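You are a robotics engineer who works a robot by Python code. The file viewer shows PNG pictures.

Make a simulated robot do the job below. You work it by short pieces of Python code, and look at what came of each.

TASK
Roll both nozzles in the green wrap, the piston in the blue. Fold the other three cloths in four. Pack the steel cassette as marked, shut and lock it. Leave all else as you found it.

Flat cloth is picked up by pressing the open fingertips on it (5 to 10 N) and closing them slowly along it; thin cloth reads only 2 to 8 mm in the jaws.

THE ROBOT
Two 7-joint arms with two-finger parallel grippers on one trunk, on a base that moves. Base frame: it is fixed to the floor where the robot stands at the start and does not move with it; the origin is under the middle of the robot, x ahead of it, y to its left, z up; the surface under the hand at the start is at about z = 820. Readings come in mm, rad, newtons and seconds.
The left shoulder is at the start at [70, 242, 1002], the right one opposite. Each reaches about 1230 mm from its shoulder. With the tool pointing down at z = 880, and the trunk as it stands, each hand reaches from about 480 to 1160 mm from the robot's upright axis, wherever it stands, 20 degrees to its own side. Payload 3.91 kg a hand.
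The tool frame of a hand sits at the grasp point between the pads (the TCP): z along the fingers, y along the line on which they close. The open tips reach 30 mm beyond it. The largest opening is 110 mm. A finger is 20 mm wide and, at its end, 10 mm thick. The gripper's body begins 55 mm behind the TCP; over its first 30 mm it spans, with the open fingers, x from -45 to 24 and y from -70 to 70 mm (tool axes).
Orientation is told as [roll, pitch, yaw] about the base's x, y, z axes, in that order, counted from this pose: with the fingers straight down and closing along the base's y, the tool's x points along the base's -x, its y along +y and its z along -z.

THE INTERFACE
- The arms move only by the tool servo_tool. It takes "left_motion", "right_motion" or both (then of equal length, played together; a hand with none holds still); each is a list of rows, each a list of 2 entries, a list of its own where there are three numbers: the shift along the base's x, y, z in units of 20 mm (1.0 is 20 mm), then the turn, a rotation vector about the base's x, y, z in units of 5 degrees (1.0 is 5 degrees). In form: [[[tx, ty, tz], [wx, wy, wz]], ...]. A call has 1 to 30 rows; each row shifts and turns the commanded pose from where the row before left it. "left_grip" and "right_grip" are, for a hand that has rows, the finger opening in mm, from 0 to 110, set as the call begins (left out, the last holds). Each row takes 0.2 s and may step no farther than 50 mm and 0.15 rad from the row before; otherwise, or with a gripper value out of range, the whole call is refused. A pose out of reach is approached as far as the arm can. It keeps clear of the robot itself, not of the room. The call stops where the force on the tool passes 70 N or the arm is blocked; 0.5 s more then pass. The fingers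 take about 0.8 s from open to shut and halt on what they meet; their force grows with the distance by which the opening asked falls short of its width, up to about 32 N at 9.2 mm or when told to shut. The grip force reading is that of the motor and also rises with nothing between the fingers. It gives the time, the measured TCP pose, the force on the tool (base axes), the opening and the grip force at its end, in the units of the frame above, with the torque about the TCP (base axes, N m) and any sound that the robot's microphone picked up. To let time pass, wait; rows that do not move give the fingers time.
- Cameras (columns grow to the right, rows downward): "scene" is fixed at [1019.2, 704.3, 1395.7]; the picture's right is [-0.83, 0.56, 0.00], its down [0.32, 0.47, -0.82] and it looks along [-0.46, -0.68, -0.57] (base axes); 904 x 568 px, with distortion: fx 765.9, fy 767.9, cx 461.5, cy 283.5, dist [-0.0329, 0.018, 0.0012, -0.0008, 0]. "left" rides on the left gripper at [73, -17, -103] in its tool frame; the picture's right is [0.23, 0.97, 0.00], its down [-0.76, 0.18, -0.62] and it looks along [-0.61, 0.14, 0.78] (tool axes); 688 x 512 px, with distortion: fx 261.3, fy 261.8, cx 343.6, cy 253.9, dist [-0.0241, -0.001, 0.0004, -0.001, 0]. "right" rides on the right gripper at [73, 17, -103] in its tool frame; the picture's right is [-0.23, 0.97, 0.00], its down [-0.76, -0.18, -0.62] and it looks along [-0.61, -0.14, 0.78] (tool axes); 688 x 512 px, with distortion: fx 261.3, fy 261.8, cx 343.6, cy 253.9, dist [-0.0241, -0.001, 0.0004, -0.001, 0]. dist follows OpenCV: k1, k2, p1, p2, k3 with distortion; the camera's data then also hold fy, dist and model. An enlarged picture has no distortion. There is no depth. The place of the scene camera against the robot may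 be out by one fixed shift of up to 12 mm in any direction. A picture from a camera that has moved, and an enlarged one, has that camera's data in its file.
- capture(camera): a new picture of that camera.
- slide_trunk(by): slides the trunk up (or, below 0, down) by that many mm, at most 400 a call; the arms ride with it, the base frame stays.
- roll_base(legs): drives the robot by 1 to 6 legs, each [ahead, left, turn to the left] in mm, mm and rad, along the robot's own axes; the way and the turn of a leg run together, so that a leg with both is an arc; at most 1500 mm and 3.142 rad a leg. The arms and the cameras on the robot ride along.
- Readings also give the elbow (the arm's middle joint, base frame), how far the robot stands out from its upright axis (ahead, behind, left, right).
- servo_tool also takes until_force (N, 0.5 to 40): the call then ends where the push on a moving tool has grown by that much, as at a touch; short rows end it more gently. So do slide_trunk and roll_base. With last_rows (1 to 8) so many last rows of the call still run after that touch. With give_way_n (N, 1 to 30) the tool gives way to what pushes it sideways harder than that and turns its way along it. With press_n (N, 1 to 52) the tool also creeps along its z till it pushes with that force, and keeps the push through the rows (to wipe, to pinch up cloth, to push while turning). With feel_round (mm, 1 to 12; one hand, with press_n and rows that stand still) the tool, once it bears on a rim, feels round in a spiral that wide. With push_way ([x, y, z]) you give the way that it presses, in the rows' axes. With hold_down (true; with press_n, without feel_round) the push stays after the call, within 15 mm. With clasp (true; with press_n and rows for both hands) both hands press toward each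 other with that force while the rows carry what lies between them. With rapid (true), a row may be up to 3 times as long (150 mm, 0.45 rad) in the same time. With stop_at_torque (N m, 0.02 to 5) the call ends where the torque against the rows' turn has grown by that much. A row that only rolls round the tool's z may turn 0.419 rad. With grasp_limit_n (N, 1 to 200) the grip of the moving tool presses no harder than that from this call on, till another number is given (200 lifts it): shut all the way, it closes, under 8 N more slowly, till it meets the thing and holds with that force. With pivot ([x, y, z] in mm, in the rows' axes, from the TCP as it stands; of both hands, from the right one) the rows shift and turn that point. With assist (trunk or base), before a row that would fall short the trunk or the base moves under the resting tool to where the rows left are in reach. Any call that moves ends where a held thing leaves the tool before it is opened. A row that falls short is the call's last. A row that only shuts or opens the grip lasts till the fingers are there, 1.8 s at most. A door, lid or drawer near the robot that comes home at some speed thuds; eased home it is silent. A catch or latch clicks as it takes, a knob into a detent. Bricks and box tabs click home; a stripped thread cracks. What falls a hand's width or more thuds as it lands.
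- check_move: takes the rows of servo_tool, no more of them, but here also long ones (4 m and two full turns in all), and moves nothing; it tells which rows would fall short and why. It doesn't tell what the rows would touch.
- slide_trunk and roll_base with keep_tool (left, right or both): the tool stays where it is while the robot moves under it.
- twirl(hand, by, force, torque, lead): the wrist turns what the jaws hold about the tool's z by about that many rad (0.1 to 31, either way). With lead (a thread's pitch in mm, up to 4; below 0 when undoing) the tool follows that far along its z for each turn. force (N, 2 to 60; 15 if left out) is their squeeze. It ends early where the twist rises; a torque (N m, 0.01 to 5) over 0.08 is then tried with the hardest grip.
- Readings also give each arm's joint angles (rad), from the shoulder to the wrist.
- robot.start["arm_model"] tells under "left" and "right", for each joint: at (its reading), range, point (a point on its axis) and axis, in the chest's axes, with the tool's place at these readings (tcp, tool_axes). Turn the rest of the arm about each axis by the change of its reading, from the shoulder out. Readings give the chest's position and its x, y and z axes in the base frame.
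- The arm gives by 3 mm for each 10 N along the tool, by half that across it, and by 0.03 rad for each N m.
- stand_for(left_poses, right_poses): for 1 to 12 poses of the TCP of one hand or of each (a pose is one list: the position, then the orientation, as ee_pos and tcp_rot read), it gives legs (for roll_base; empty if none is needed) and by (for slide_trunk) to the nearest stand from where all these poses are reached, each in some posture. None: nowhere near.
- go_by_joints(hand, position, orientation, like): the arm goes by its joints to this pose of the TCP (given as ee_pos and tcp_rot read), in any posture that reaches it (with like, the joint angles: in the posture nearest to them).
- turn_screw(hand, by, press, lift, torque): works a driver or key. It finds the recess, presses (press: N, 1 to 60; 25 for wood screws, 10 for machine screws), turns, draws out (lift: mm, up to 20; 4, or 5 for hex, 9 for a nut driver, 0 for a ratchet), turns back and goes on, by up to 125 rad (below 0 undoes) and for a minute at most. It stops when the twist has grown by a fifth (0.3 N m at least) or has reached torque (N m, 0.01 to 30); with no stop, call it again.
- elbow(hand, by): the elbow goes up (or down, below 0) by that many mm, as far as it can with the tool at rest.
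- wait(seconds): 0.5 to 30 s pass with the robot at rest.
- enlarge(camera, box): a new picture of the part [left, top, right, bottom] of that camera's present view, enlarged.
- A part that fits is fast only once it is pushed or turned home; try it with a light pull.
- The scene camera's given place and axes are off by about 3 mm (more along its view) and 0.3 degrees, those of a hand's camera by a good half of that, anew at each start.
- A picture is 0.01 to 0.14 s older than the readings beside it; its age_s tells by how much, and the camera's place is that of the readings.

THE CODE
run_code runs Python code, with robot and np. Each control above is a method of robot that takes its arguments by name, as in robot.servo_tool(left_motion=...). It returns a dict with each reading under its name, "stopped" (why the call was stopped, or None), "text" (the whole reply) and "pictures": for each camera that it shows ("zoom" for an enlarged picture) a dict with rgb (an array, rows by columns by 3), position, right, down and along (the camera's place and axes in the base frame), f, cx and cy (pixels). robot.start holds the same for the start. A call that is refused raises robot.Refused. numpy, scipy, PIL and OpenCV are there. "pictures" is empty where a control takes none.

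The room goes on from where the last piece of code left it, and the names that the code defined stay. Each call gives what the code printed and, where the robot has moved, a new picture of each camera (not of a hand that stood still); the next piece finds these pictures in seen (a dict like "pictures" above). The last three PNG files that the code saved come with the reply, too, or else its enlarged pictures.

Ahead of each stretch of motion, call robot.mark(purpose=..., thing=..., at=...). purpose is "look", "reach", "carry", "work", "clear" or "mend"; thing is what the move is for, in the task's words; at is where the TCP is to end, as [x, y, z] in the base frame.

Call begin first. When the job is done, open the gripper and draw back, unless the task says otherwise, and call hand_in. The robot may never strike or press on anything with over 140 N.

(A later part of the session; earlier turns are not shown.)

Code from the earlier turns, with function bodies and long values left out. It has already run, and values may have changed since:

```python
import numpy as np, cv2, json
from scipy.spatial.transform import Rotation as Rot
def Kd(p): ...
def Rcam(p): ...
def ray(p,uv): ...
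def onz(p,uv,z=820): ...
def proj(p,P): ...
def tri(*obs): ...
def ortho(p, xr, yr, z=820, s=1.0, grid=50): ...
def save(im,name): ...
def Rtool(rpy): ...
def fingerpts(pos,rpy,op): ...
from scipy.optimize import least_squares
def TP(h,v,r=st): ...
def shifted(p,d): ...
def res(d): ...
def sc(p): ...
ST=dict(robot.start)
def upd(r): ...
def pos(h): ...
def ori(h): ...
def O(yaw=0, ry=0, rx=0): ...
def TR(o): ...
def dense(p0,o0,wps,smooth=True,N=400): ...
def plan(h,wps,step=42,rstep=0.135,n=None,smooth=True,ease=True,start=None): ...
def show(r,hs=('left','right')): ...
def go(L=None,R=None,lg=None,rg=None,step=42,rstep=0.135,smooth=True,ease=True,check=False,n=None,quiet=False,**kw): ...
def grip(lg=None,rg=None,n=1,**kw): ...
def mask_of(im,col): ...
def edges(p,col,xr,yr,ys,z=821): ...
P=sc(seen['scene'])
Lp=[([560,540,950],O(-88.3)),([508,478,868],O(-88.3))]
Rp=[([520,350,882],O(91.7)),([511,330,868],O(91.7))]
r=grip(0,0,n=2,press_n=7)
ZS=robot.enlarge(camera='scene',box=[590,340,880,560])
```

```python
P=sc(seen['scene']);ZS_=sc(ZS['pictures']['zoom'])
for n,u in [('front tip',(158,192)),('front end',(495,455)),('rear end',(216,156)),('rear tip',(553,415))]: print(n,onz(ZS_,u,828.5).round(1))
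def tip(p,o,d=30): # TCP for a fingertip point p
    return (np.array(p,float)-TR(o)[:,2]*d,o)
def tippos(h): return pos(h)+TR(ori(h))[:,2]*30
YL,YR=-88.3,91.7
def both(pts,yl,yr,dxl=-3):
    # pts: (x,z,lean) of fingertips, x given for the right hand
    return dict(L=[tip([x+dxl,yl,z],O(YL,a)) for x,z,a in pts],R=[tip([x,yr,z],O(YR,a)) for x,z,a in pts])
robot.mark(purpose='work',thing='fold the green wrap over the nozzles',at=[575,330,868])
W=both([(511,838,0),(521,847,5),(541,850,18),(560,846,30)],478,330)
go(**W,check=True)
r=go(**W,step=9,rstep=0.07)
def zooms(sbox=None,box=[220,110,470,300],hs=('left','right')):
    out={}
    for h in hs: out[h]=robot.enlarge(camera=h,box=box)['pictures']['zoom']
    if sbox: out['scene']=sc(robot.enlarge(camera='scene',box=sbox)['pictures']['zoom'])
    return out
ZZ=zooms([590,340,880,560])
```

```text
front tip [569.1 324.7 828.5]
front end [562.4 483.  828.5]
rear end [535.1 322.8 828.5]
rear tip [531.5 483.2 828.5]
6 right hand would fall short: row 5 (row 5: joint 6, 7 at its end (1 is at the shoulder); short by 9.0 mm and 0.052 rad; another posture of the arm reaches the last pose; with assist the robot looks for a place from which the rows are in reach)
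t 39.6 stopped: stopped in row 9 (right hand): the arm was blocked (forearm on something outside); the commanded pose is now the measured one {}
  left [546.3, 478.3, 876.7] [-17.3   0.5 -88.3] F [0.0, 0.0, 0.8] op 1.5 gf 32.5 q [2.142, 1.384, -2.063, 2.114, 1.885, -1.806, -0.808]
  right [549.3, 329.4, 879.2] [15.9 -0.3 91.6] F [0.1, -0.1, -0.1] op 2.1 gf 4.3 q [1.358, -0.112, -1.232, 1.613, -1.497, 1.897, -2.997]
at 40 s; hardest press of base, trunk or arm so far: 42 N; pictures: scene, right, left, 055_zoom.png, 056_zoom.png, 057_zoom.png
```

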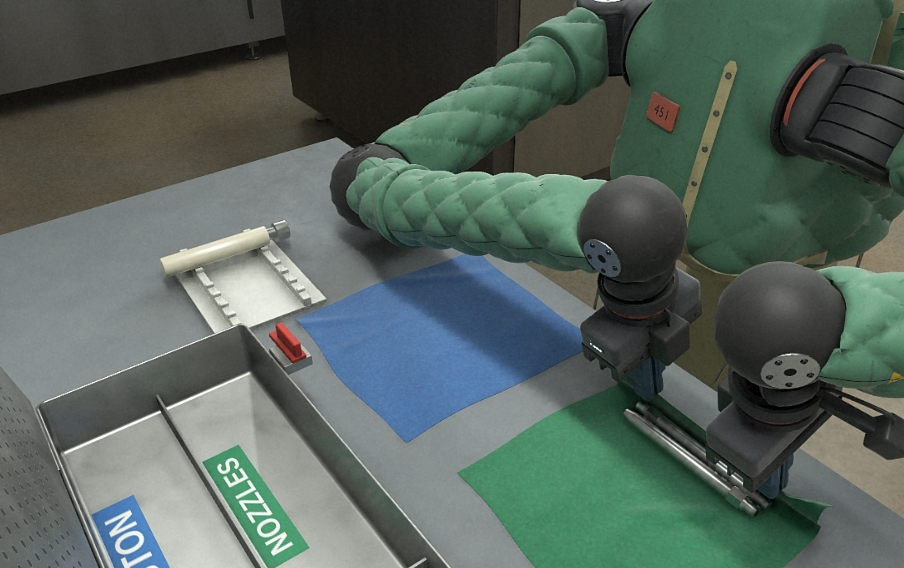

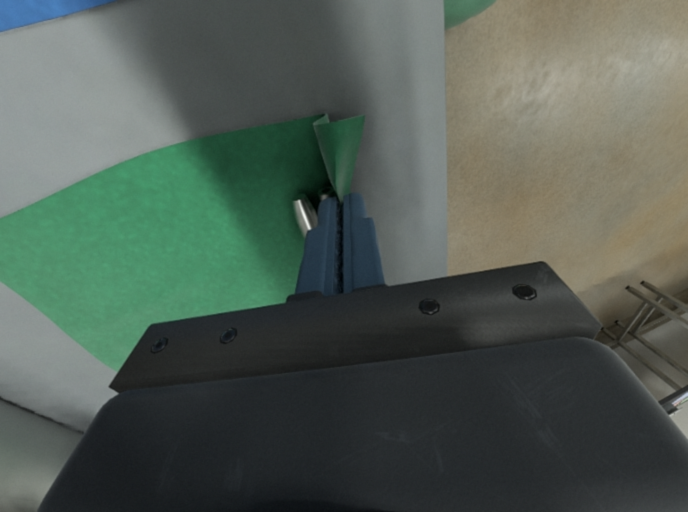

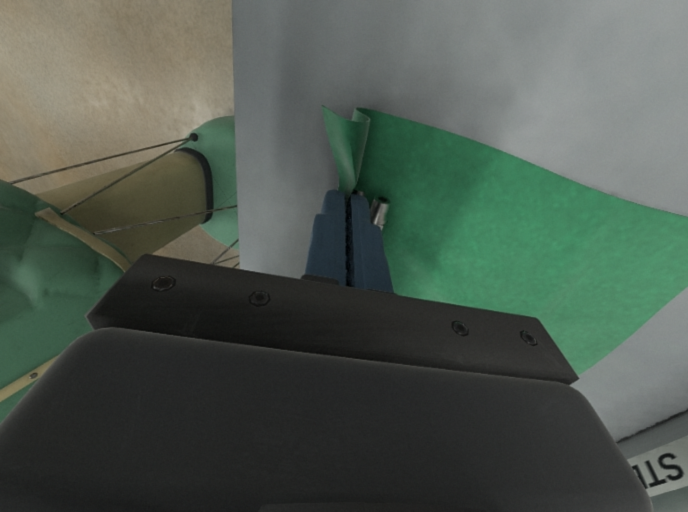

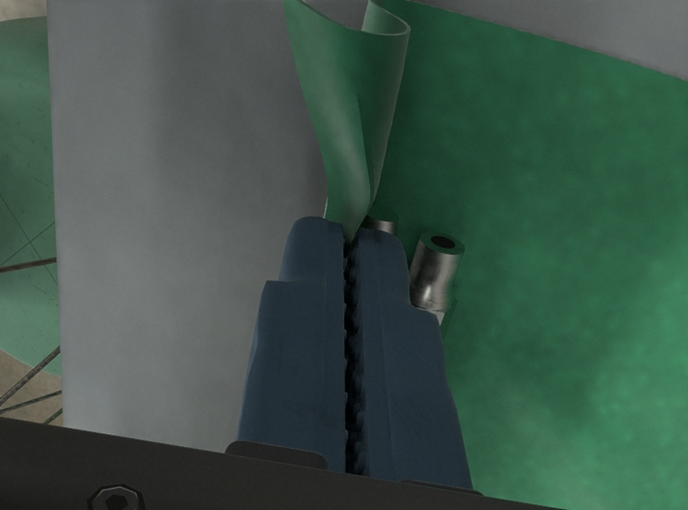

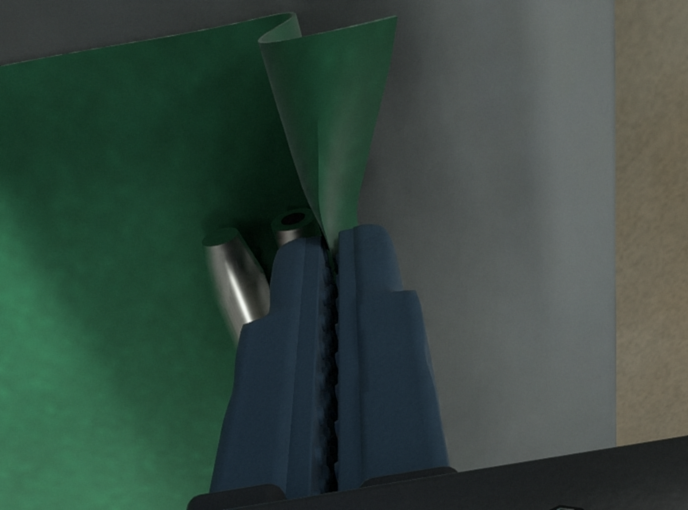

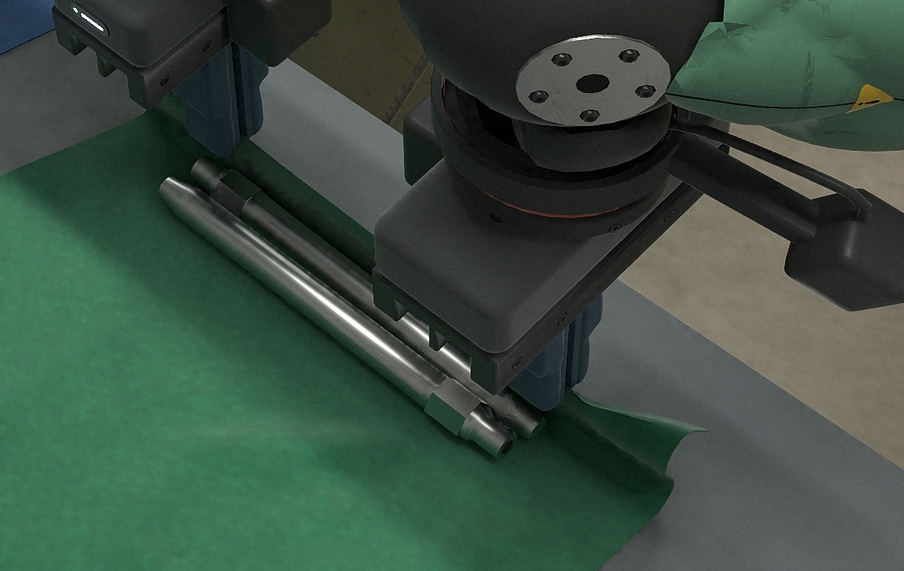

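```python
print(r['text'])
AM=robot.start['arm_model']
def chest(st=None):
    st=st or ST
    return np.array(st['chest position'],float),np.array(st['chest axes'],float).T
def fk(h,q,ch=None):
    m=AM[h];R=np.eye(3);t=np.zeros(3);pts=[]
    for i in range(7):
        p=R@np.array(m['point'][i])+t;a=R@np.array(m['axis'][i]);a/=np.linalg.norm(a)
        Ri=Rot.from_rotvec(a*(q[i]-m['at'][i])).as_matrix()
        R=Ri@R;t=Ri@(t-p)+p;pts.append((p,a))
    c,C=ch or chest()
    return C@(R@np.array(m['tcp'])+t)+c, C@R@np.array(m['tool_axes']).T,[(C@p+c,C@a) for p,a in pts]
def ik(h,p,o,q0,ch=None,elz=None,wreg=0.3):
    Rt=TR(o);lim=np.array(AM[h]['range']);q0=np.clip(q0,lim[:,0]+1e-3,lim[:,1]-1e-3)
    def f(q):
        x,R,pts=fk(h,q,ch)
        e=[x-p,300*Rot.from_matrix(R@Rt.T).as_rotvec(),wreg*(q-q0)]
        if elz is not None: e.append([0.02*(pts[3][0][2]-elz)])
        return np.concatenate(e)
    s=least_squares(f,q0,bounds=(lim[:,0],lim[:,1]))
    x,R,pts=fk(h,s.x,ch)
    return s.x,float(np.linalg.norm(s.fun[:6])),pts[3][0]
def Q(h): return np.array(ST[h+'_joint angles'])
for h in('left','right'):
    x,R,pts=fk(h,Q(h));print(h,x.round(1),pos(h),pts[3][0].round(),ST[h+'_elbow'])
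for yaw in(91.7,80,70,60):
  for lean in(0,17,30):
    p,o=tip([555,330,846],O(yaw,lean));q,e,el=ik('right',p,o,Q('right'),elz=1080);print(yaw,lean,q.round(2),round(e,1),el.round())
```

```text
time_s: 39.6
left_ee_pos: [546.3, 478.3, 876.7]
left_tcp_rot: [-0.302, 0.009, -1.541]
left_wrist_force: [0.0, 0.0, 0.8]
left_wrist_torque: [-0.06, -0.07, 0.02]
left_opening: 1.5
left_finger_force: 32.5
left_joint angles: [2.142, 1.384, -2.063, 2.114, 1.885, -1.806, -0.808]
left_elbow: [191.0, 768.0, 1057.0]
right_ee_pos: [549.3, 329.4, 879.2]
right_tcp_rot: [0.278, -0.005, 1.599]
right_wrist_force: [0.1, -0.1, -0.1]
right_wrist_torque: [0.09, 0.01, -0.02]
right_opening: 2.1
right_finger_force: 4.3
right_joint angles: [1.358, -0.112, -1.232, 1.613, -1.497, 1.897, -2.997]
right_elbow: [594.0, -147.0, 899.0]
right hand out of reach, approached as far as the arm can: row 8 (row 8: joint 6, 7 at its end (1 is at the shoulder); short by 4.0 mm and 0.035 rad)
left joints allow a turn about the tool's z of: [2.094, -3.84]
right joints allow a turn about the tool's z of: [6.109, 0.0]
the right forearm leant on something, up to 95 N
trunk travel left (down, up): [-447.0, 493.0]
robot x, y, heading: [-2.4, 0.7, 0.002]
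stands out: [690.0, 270.0, 860.0, 310.0]
chest position: [7.2, 6.3, 999.5]
chest axes: [[1.0, -0.0004, -0.0074], [0.0003, 1.0, -0.0062], [0.0074, 0.0062, 1.0]]
hardest press of base, trunk or arm so far: 42 N
stops so far: 1
stopped in row 9 (right hand): the arm was blocked (forearm on something outside); the commanded pose is now the measured one
left [539.1 476.7 882.7] [546.3 478.3 876.7] [ 190.  772. 1054.] [191.0, 768.0, 1057.0]
right [541.9 327.4 886. ] [549.3 329.4 879.2] [ 593. -144.  901.] [594.0, -147.0, 899.0]
91.7 0 [ 1.69 -0.06 -1.56  1.68 -1.45  1.56 -3.  ] 0.1 [ 603. -168. 1067.]
91.7 17 [ 1.28 -0.14 -1.17  1.57 -1.56  1.97 -3.  ] 10.9 [ 583. -132.  865.]
91.7 30 [ 1.22 -0.16 -1.11  1.48 -1.42  2.01 -3.  ] 11.3 [ 572. -122.  836.]
80 0 [ 1.72 -0.06 -1.58  1.68 -1.43  1.53 -2.8 ] 0.0 [ 601. -168. 1080.]
80 17 [ 1.72 -0.06 -1.62  1.56 -1.12  1.51 -2.95] 0.0 [ 601. -170. 1079.]
80 30 [ 1.63 -0.06 -1.56  1.46 -0.99  1.6  -3.  ] 0.1 [ 606. -167. 1031.]
70 0 [ 1.72 -0.06 -1.58  1.68 -1.43  1.53 -2.63] 0.0 [ 601. -168. 1080.]
70 17 [ 1.72 -0.06 -1.62  1.56 -1.12  1.51 -2.77] 0.0 [ 601. -170. 1079.]
70 30 [ 1.72 -0.07 -1.67  1.46 -0.88  1.51 -2.89] 0.0 [ 600. -165. 1079.]
60 0 [ 1.72 -0.06 -1.58  1.68 -1.43  1.53 -2.45] 0.0 [ 601. -168. 1080.]
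60 17 [ 1.72 -0.06 -1.62  1.56 -1.12  1.51 -2.6 ] 0.0 [ 601. -170. 1079.]
60 30 [ 1.72 -0.07 -1.67  1.46 -0.88  1.51 -2.72] 0.0 [ 600. -165. 1079.]
at 40 s; hardest press of base, trunk or arm so far: 42 N; pictures: none, as the robot has not moved
```

```python
OFF=np.array([7.5,2,-6.3])
def chest(st=None):
    st=st or ST
    return np.array(st['chest position'],float)+OFF,np.array(st['chest axes'],float).T
robot.mark(purpose='mend',thing='raise the right elbow off the table',at=pos('right').tolist())
o=Rot.from_rotvec(TR(ori('right'))[:,2]*np.radians(20))*ori('right')
r=go(R=[(pos('right'),o)]);print(r['right_elbow'])
r=upd(robot.elbow(hand='right',by=190));print(r['text'])
```

```text
t 41.2 stopped: None {}
  right [549.5, 329.4, 879.6] [15.3  5.3 72.3] F [-0.2, 0.8, -0.2] op 2.1 gf 4.2 q [1.524, -0.07, -1.391, 1.611, -1.335, 1.721, -2.672]
[607.0, -168.0, 979.0]
time_s: 42.8
left_ee_pos: [545.6, 478.0, 876.9]
left_tcp_rot: [-0.302, 0.009, -1.539]
left_wrist_force: [0.1, -0.6, -0.1]
left_wrist_torque: [-0.11, -0.01, 0.05]
left_opening: 1.5
left_finger_force: 31.9
left_joint angles: [2.162, 1.384, -2.087, 2.117, 1.887, -1.799, -0.81]
left_elbow: [190.0, 768.0, 1060.0]
right_ee_pos: [548.9, 329.3, 879.1]
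right_tcp_rot: [0.267, 0.093, 1.262]
right_wrist_force: [-0.2, 1.0, 0.3]
right_wrist_torque: [0.08, -0.02, 0.0]
right_opening: 2.1
right_finger_force: 4.3
right_joint angles: [1.915, -0.077, -1.782, 1.611, -0.946, 1.33, -2.85]
right_elbow: [578.0, -165.0, 1175.0]
trunk travel left (down, up): [-447.0, 493.0]
robot x, y, heading: [-2.2, 0.6, 0.002]
stands out: [690.0, 270.0, 860.0, 310.0]
chest position: [7.7, 5.9, 1000.9]
chest axes: [[1.0, -0.0002, -0.0076], [0.0002, 1.0, -0.0059], [0.0076, 0.0059, 1.0]]
hardest press of base, trunk or arm so far: 42 N
stops so far: 1
at 43 s; hardest press of base, trunk or arm so far: 42 N; pictures: scene, right
```

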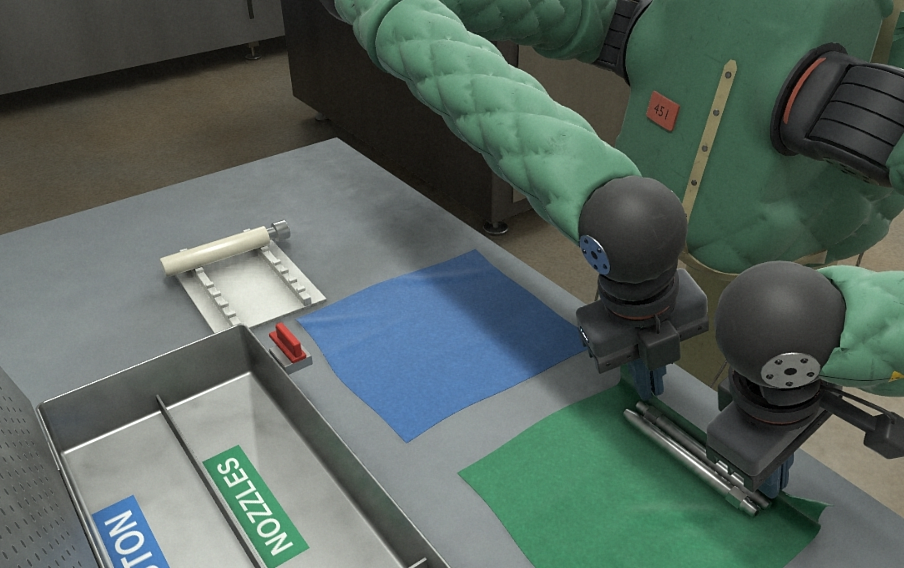

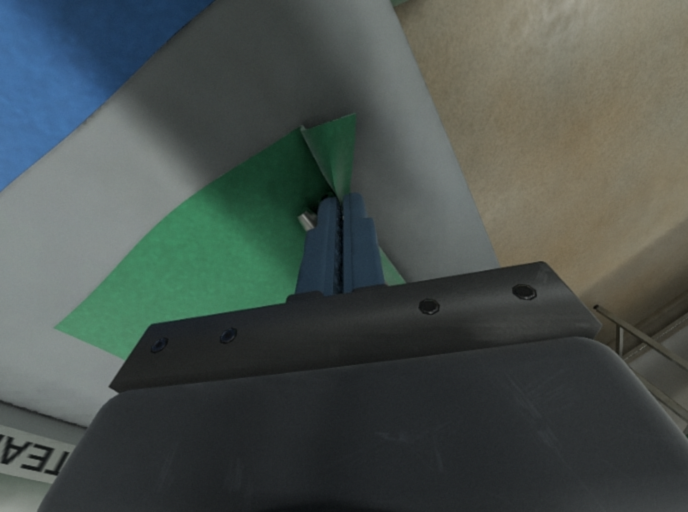

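```python
def margins(h,wps,elz=None,verbose=False):
    X,R=dense(pos(h),ori(h),wps,True,N=9)
    q=Q(h);lim=np.array(AM[h]['range']);worst=(9,0);we=0
    elz=elz or max(1050,min(ST[h+'_elbow'][2],ST['chest position'][2]+120))
    out=[]
    for i in range(1,9):
        q,e,el=ik(h,X[i],R[i],q,elz=elz)
        m=np.minimum(q-lim[:,0],lim[:,1]-q);j=int(m.argmin())
        if m[j]<worst[0]: worst=(round(float(m[j]),2),j+1)
        we=max(we,e);out.append(el[2])
        if verbose: print(h,q.round(2),round(e,1),el.round())
    return worst,round(we,1),round(min(out))
_go=go
def go(L=None,R=None,force=False,check=False,**kw):
    import io,contextlib
    f=io.StringIO()
    with contextlib.redirect_stdout(f): c=_go(L,R,check=True,smooth=kw.get('smooth',True))
    ok='every row is in reach' in c['text']
    M={h:margins(h,w) for h,w in(('left',L),('right',R)) if w is not None}
    bad=(not ok) or any(m[0][0]<0.05 or m[1]>2 or m[2]<985 for m in M.values())
    if check or bad: print('CHECK',c['text'],M)
    if check: return c
    if bad and not force: raise RuntimeError('gate')
    r=_go(L,R,**kw)
    el={h:r[h+'_elbow'][2] for h in M}
    if min(el.values())<1000 or 'leant' in r['text']: print('ELBOW',el,[l for l in r['text'].split('\n') if 'leant' in l])
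    return r
for n,u in [('front tip',(165,185)),('front end',(505,452)),('rear end',(200,166)),('rear tip',(535,425))]: print(n,onz(ZZ['scene'],u,828.5).round(1))
print(tippos('left'),tippos('right'))
YR=70
W=both([(555,846,25),(562,845,28)],478,330);go(**W,check=True)
```

```text
front tip [564.  323.4 828.5]
front end [558.6 484.1 828.5]
rear end [544.7 323.4 828.5]
rear tip [540.4 482.5 828.5]
[536.67340657 477.97397906 848.25885385] [540.54252706 329.14535916 850.28804533]
CHECK every row is in reach {'left': ((0.11, 6), 0.0, 1060), 'right': ((0.07, 7), 0.0, 1121)}
at 43 s; hardest press of base, trunk or arm so far: 42 N; pictures: scene
```

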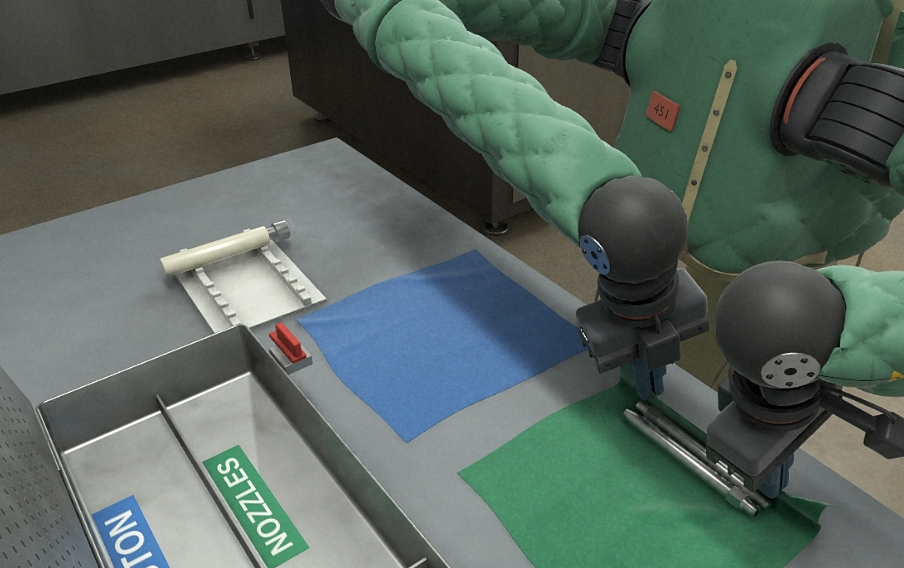

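```python
robot.mark(purpose='work',thing='fold the green wrap over the nozzles',at=[574,330,872])
W=both([(553,847,20),(564,844.5,22)],478,330,dxl=-4)
r=go(**W,step=8,rstep=0.06)
ZZ=zooms([590,340,880,560])
```

```text
t 44.4 stopped: None {}
  left [571.7, 477.8, 872.5] [-22.    0.8 -88.3] F [0.3, -0.3, -0.2] op 1.5 gf 31.8 q [2.124, 1.314, -2.091, 2.035, 1.934, -1.822, -0.831]
  right [575.5, 329.4, 872.0] [20.7  7.3 71.2] F [-0.6, 0.5, -0.1] op 2.1 gf 4.4 q [1.859, -0.073, -1.777, 1.527, -0.887, 1.384, -2.897]
at 45 s; hardest press of base, trunk or arm so far: 42 N; pictures: scene, right, left, 066_zoom.png, 067_zoom.png, 068_zoom.png
```

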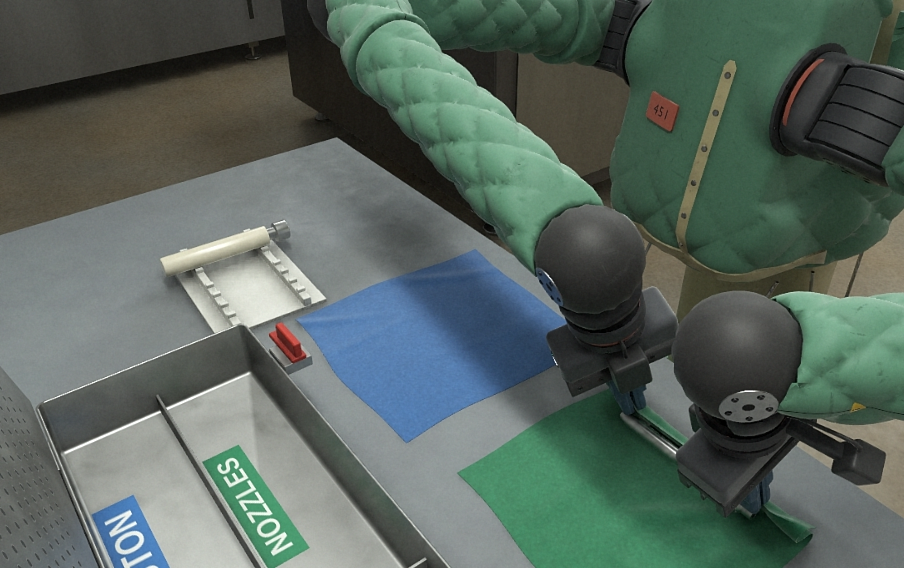

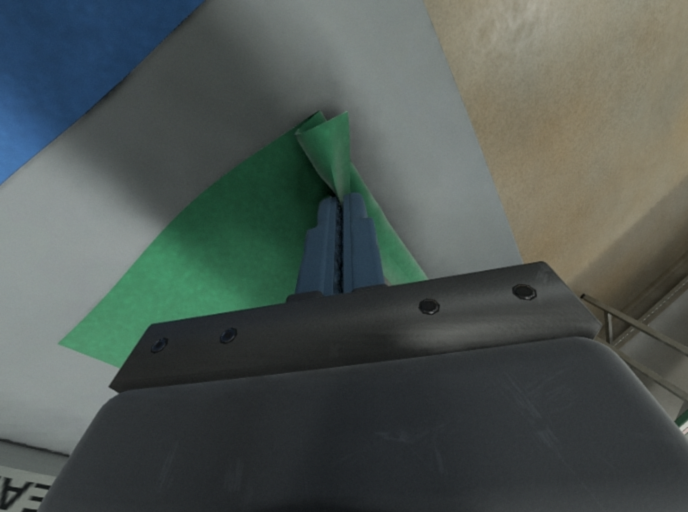

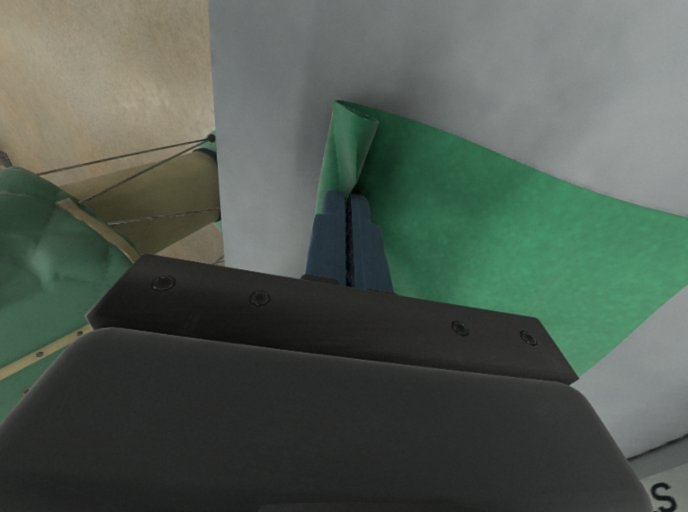

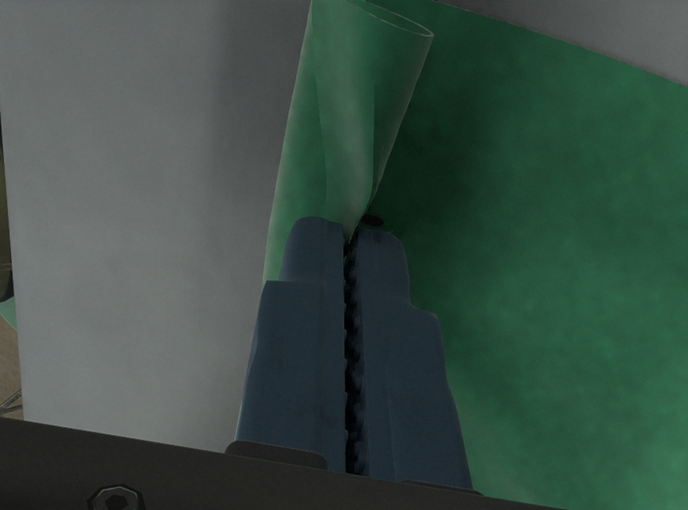

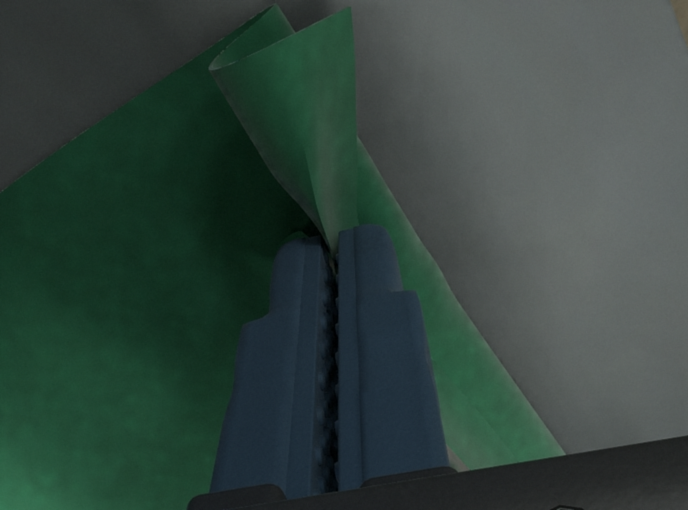

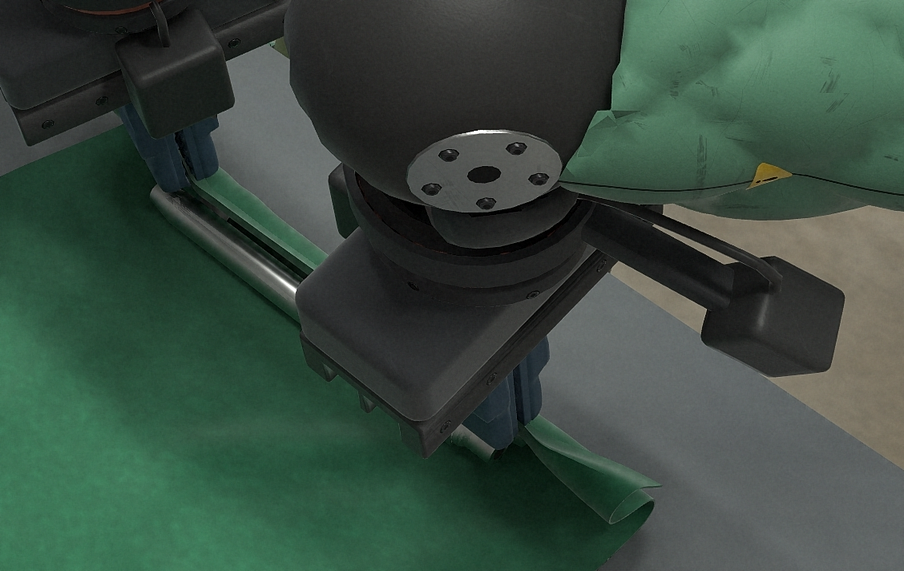

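```python
robot.mark(purpose='clear',thing='edge of the green wrap',at=pos('right').tolist())
r=grip(rg=50,n=2)
ZZ=zooms([590,340,880,560],box=[200,70,500,300])
```

```text
t 45.5 stopped: None {}
  right [575.4, 329.7, 872.0] [20.8  7.4 71.2] F [-0.2, -0.6, 0.1] op 50.4 gf 0.1 q [1.861, -0.075, -1.777, 1.525, -0.883, 1.386, -2.897]
at 46 s; hardest press of base, trunk or arm so far: 42 N; pictures: scene, right, 071_zoom.png, 072_zoom.png, 073_zoom.png
```

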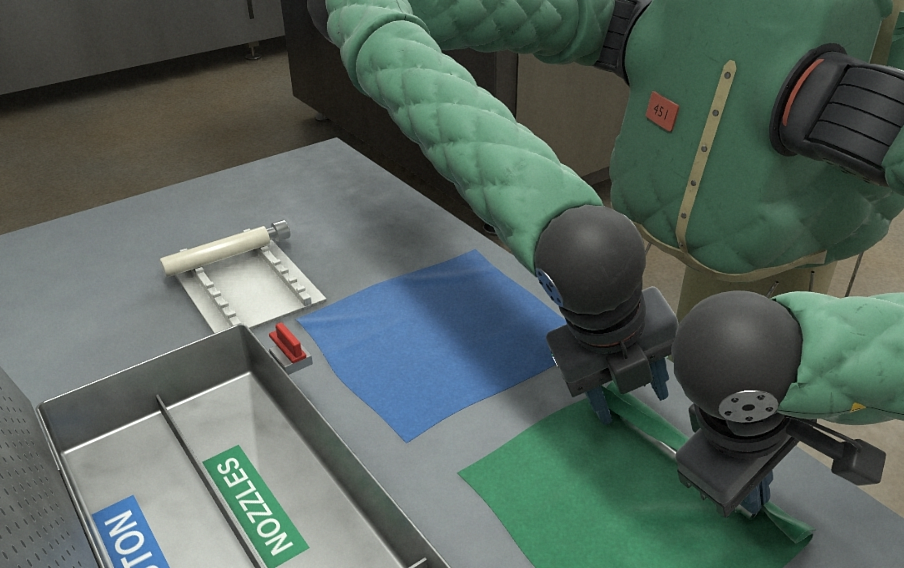

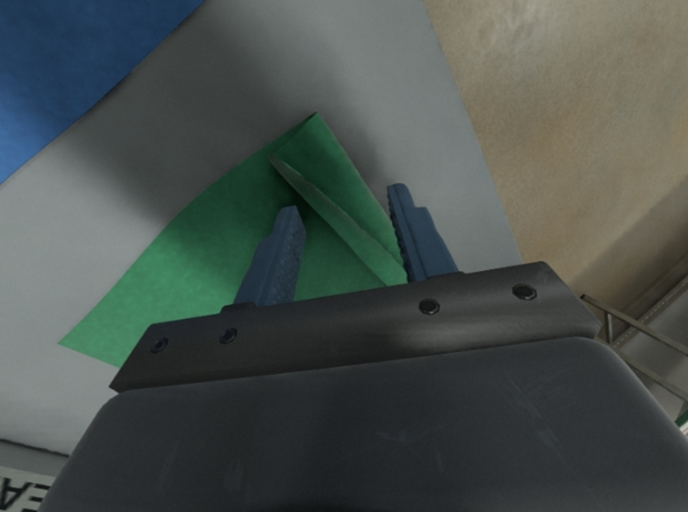

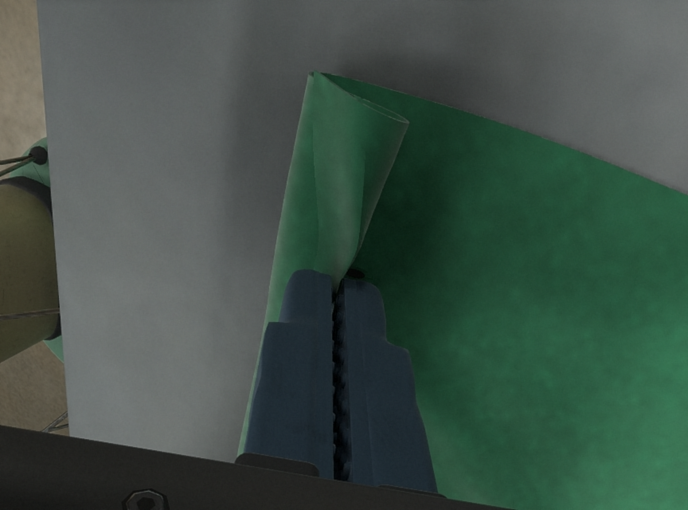

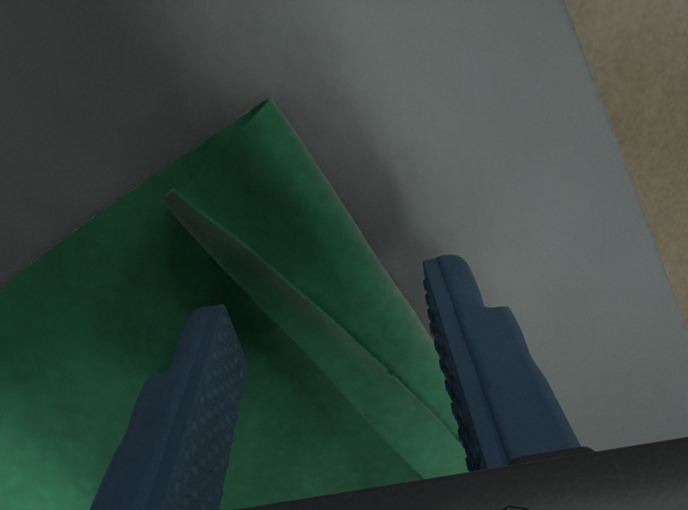

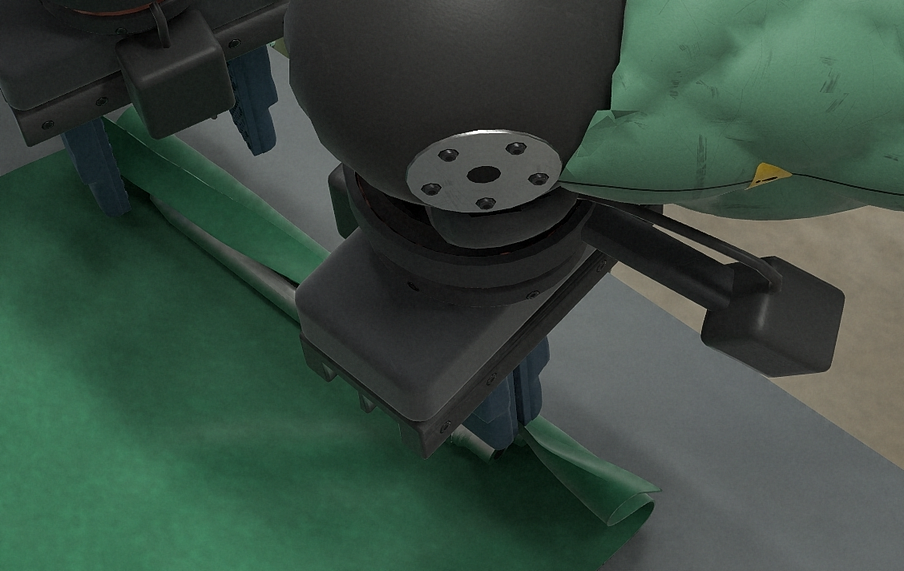

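```python
r=grip(lg=50,n=3)
ZZ=zooms([590,340,880,560],box=[200,70,500,300])
```

```text
t 46.7 stopped: None {}
  left [571.5, 478.3, 871.7] [-22.1   0.7 -88.3] F [0.2, 0.3, -0.4] op 49.8 gf 0.0 q [2.122, 1.314, -2.091, 2.033, 1.934, -1.822, -0.833]
at 47 s; hardest press of base, trunk or arm so far: 42 N; pictures: scene, left, 076_zoom.png, 077_zoom.png, 078_zoom.png
```

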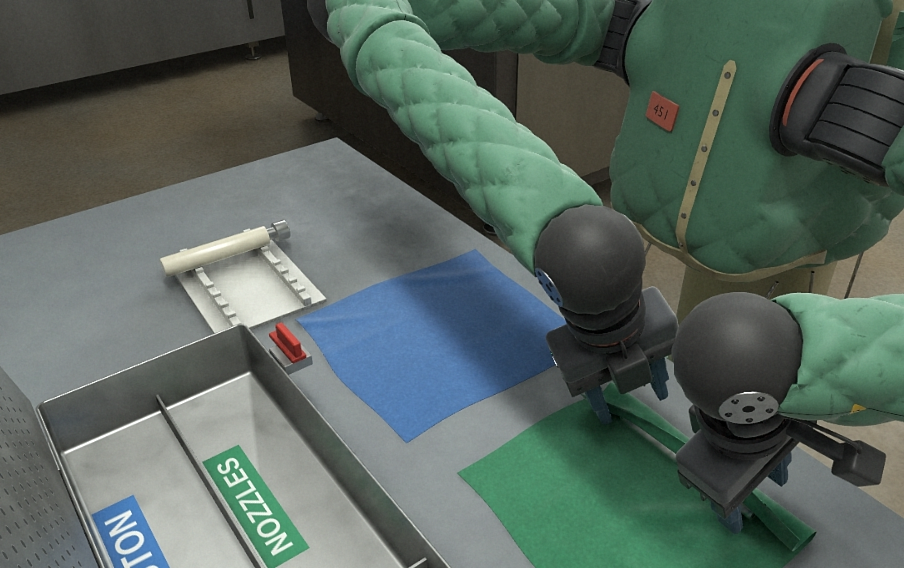

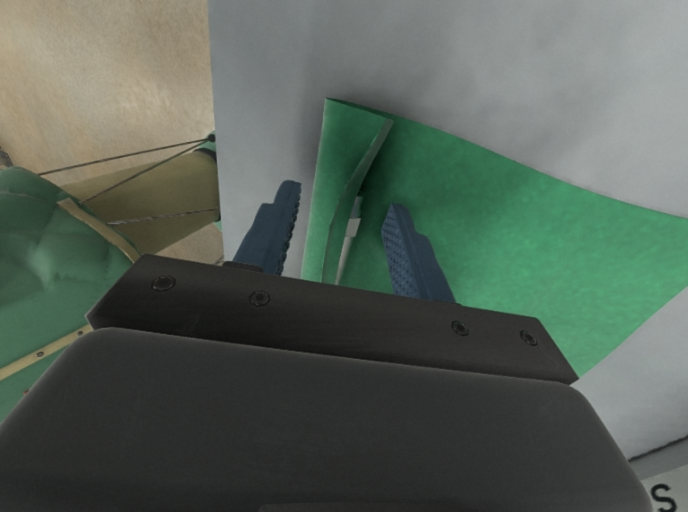

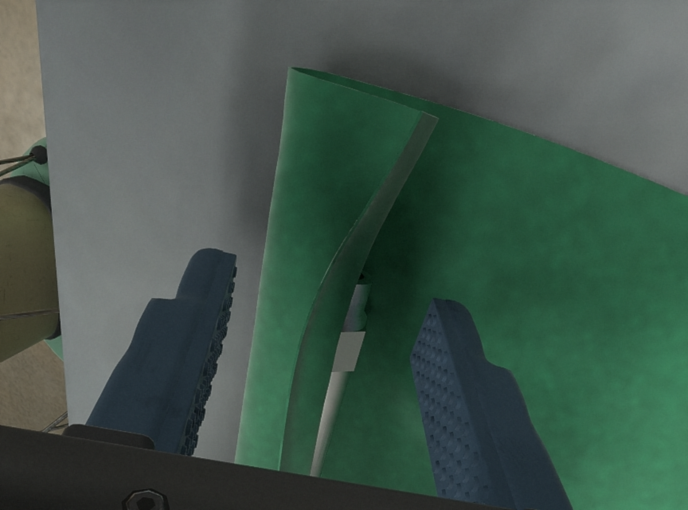

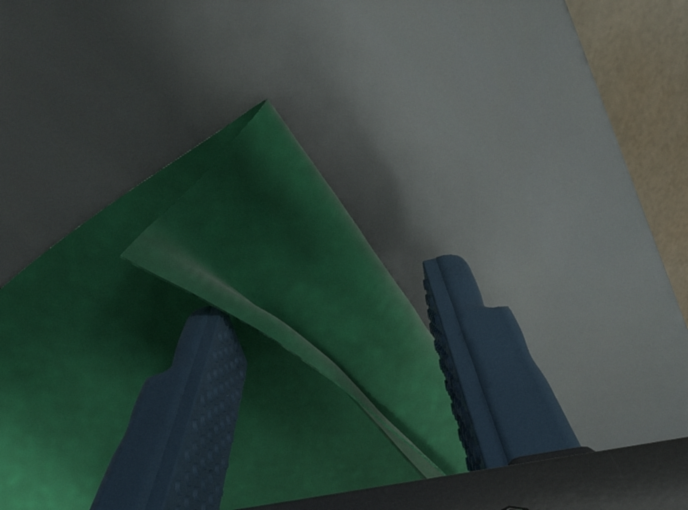

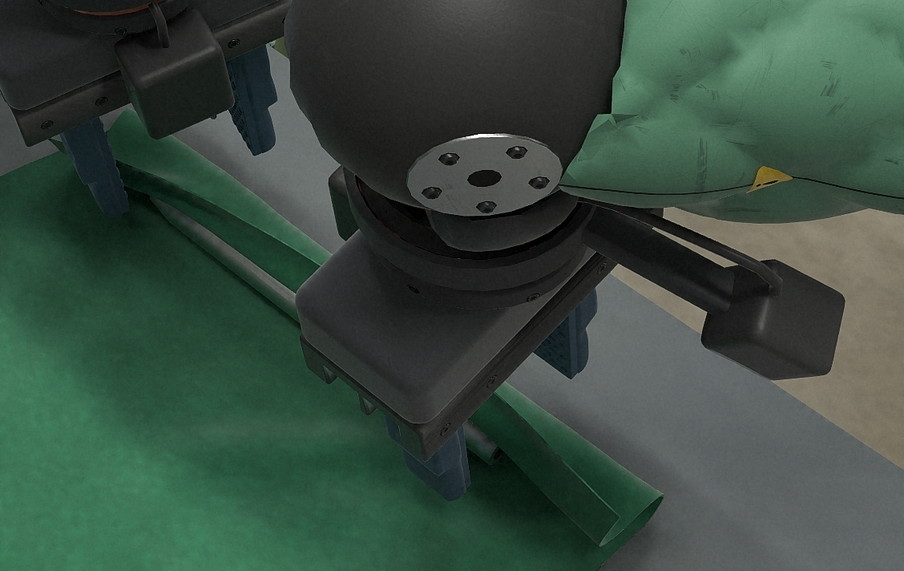

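```python
print('corner top',tri((ZZ['left'],(425,113)),(ZZ['scene'],(617,515))),'crease',tri((ZZ['left'],(438,119)),(ZZ['scene'],(600,546))),'fold',tri((ZZ['left'],(290,68)),(ZZ['scene'],(662,495))))
print('F end',tri((ZZ['left'],(362,280)),(ZZ['scene'],(495,457))))
Lp=[tip([563,482,880],O(-88.3,15)),([572,545,925],O(-88.3,5,-15)),([585,605,885],O(-88.3,0,-40))]
Rp=[tip([566,328,880],O(60,15)),([555,335,915],O(0,0)),([540,385,905],O(-70,0)),([533,404,892],O(-88.3,0))]
go(L=Lp,R=Rp,check=True)
print(TR(O(-88.3,0,-40)))
```

```text
corner top (array([570.04648025, 531.17678712, 853.84006362]), [1.1734869071322493, 1.1734869071321778]) crease (array([569.63744295, 528.99282883, 835.78161496]), [0.47929996389178176, 0.47929996389165125]) fold (array([531.34817356, 527.02566179, 831.29130284]), [0.8926714085932952, 0.8926714085932459])
F end (array([563.06379297, 483.83240524, 828.22058612]), [0.3645897384518463, 0.3645897384517783])
CHECK every row is in reach {'left': ((0.0, 3), 0.0, 1010), 'right': ((0.2, 2), 0.0, 1121)}
[[-2.96662441e-02  9.99559860e-01  5.55111512e-17]
 [ 7.65707276e-01  2.27256614e-02 -6.42787610e-01]
 [-6.42504693e-01 -1.90690941e-02 -7.66044443e-01]]
at 47 s; hardest press of base, trunk or arm so far: 42 N; pictures: scene
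```

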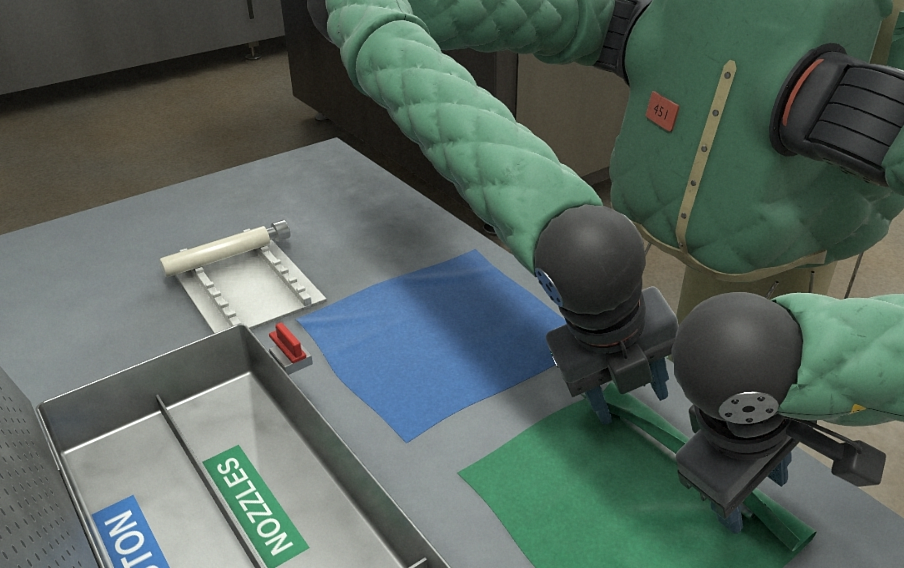

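```python
Lp=[tip([563,482,880],O(-88.3,15)),([572,545,925],O(-88.3,5,-12)),([590,605,885],O(-88.3,0,-28))]
robot.mark(purpose='reach',thing='bundle of nozzles in the green wrap',at=[533,404,892])
r=go(L=Lp,R=Rp,lg=110,rg=46) if False else None
# keep the left jaws as they are till the tips are clear of the hem
go(L=Lp,R=Rp,check=True)
r=go(L=Lp,R=Rp,lg=60,rg=46)
print(r['left_elbow'],r['right_elbow'])
ZZ=zooms([590,340,880,560],box=[200,70,500,300])
```

```text
CHECK every row is in reach {'left': ((0.0, 3), 0.0, 997), 'right': ((0.2, 2), 0.0, 1121)}
CHECK every row is in reach {'left': ((0.0, 3), 0.0, 997), 'right': ((0.2, 2), 0.0, 1121)}
Traceback (most recent call last):
  File "code26", line 7, in <module>
    r=go(L=Lp,R=Rp,lg=60,rg=46)
  File "code21", line 24, in go
    if bad and not force: raise RuntimeError('gate')
                          ^^^^^^^^^^^^^^^^^^^^^^^^^^
RuntimeError: gate
at 47 s; hardest press of base, trunk or arm so far: 42 N; pictures: scene
```

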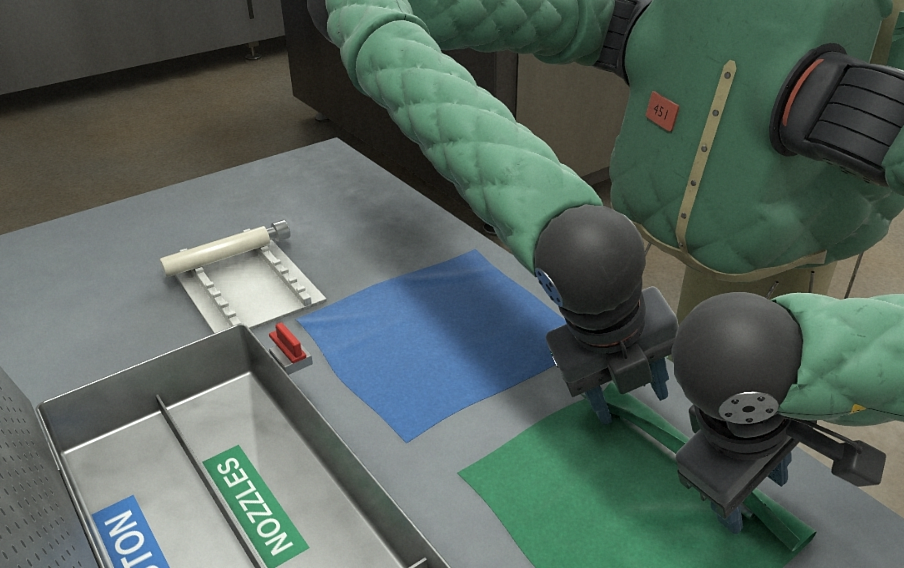

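```python
print(Q('left'),ST['left_elbow'])
margins('left',Lp,verbose=True)
print()
margins('left',Lp,elz=1010,verbose=True)
```

```text
[ 2.122  1.314 -2.091  2.033  1.934 -1.822 -0.833] [223.0, 758.0, 1074.0]
left [ 2.23  1.33 -2.13  2.05  1.93 -1.81 -0.84] 0.0 [ 216.  766. 1074.]
left [ 2.32  1.36 -2.19  2.06  1.92 -1.77 -0.86] 0.0 [ 198.  771. 1074.]
left [ 2.5   1.39 -2.36  2.05  1.94 -1.71 -0.93] 0.0 [ 172.  776. 1073.]
left [ 2.72  1.43 -2.57  2.02  1.95 -1.67 -1.01] 0.0 [ 146.  781. 1066.]
left [ 2.75  1.5  -2.57  1.99  1.95 -1.67 -1.06] 0.0 [ 129.  786. 1034.]
left [ 2.76  1.55 -2.57  1.95  1.98 -1.66 -1.11] 0.0 [ 119.  788. 1010.]
left [ 1.88  1.58 -1.71  1.91  2.01 -1.61 -1.17] 0.0 [110. 789. 997.]
left [ 0.21  1.72 -0.22  1.86  2.19 -1.41 -1.34] 0.0 [  98.  784. 1072.]

left [ 1.7   1.36 -1.53  2.05  1.87 -1.93 -0.79] 0.0 [ 225.  769. 1012.]
left [ 1.68  1.39 -1.48  2.06  1.86 -1.89 -0.82] 0.0 [ 209.  774. 1010.]
left [ 1.71  1.44 -1.49  2.05  1.88 -1.84 -0.89] 0.0 [ 183.  779. 1010.]
left [ 1.77  1.49 -1.55  2.02  1.89 -1.78 -0.96] 0.0 [ 156.  784. 1009.]
left [ 1.89  1.53 -1.67  1.99  1.92 -1.72 -1.03] 0.0 [ 135.  787. 1007.]
left [ 1.98  1.56 -1.78  1.95  1.97 -1.67 -1.1 ] 0.0 [ 120.  788. 1002.]
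left [ 1.82  1.58 -1.66  1.91  2.01 -1.61 -1.17] 0.0 [110. 789. 997.]
left [ 1.45  1.6  -1.34  1.86  2.07 -1.54 -1.26] 0.0 [102. 789. 998.]
at 47 s; hardest press of base, trunk or arm so far: 42 N; pictures: none, as the robot has not moved
```

```python
_margins=margins
def margins(h,wps,elz=None,verbose=False):
    a=_margins(h,wps,elz,verbose)
    if a[0][0]>=0.05 or elz: return a
    b=_margins(h,wps,ST['chest position'][2]+25)
    return b if b[0][0]>a[0][0] else a
Lp=[tip([563,482,880],O(-88.3,15)),([600,545,925],O(-88.3,5,-12)),([665,610,885],O(-95,0,-30))]
robot.mark(purpose='reach',thing='bundle of nozzles in the green wrap',at=[533,404,892])
go(L=Lp,R=Rp,check=True)
r=go(L=Lp,R=Rp,lg=60,rg=46)
print(r['left_elbow'],r['right_elbow'])
ZZ=zooms([590,340,880,560],box=[200,70,500,300],hs=('right',))
ZL=robot.enlarge(camera='left',box=[100,70,400,300])
```

```text
CHECK every row is in reach {'left': ((0.11, 6), 0.0, 1025), 'right': ((0.2, 2), 0.0, 1121)}
t 52.2 stopped: None {}
  left [665.9, 610.1, 884.9] [  3.1 -29.8 -95.9] F [0.2, 0.3, 0.2] op 59.9 gf 0.1 q [2.058, 1.452, -1.998, 1.693, 2.133, -1.492, -1.438]
  right [532.8, 403.9, 892.3] [ -0.4  -0.3 -88. ] F [0.3, 0.0, -0.2] op 46.3 gf 0.0 q [2.26, -0.304, -1.997, 1.566, -0.798, 1.058, -0.099]
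[164.0, 775.0, 1034.0] [470.0, -48.0, 1311.0]
at 52 s; hardest press of base, trunk or arm so far: 42 N; pictures: scene, right, left, 088_zoom.png, 089_zoom.png, 090_zoom.png
```

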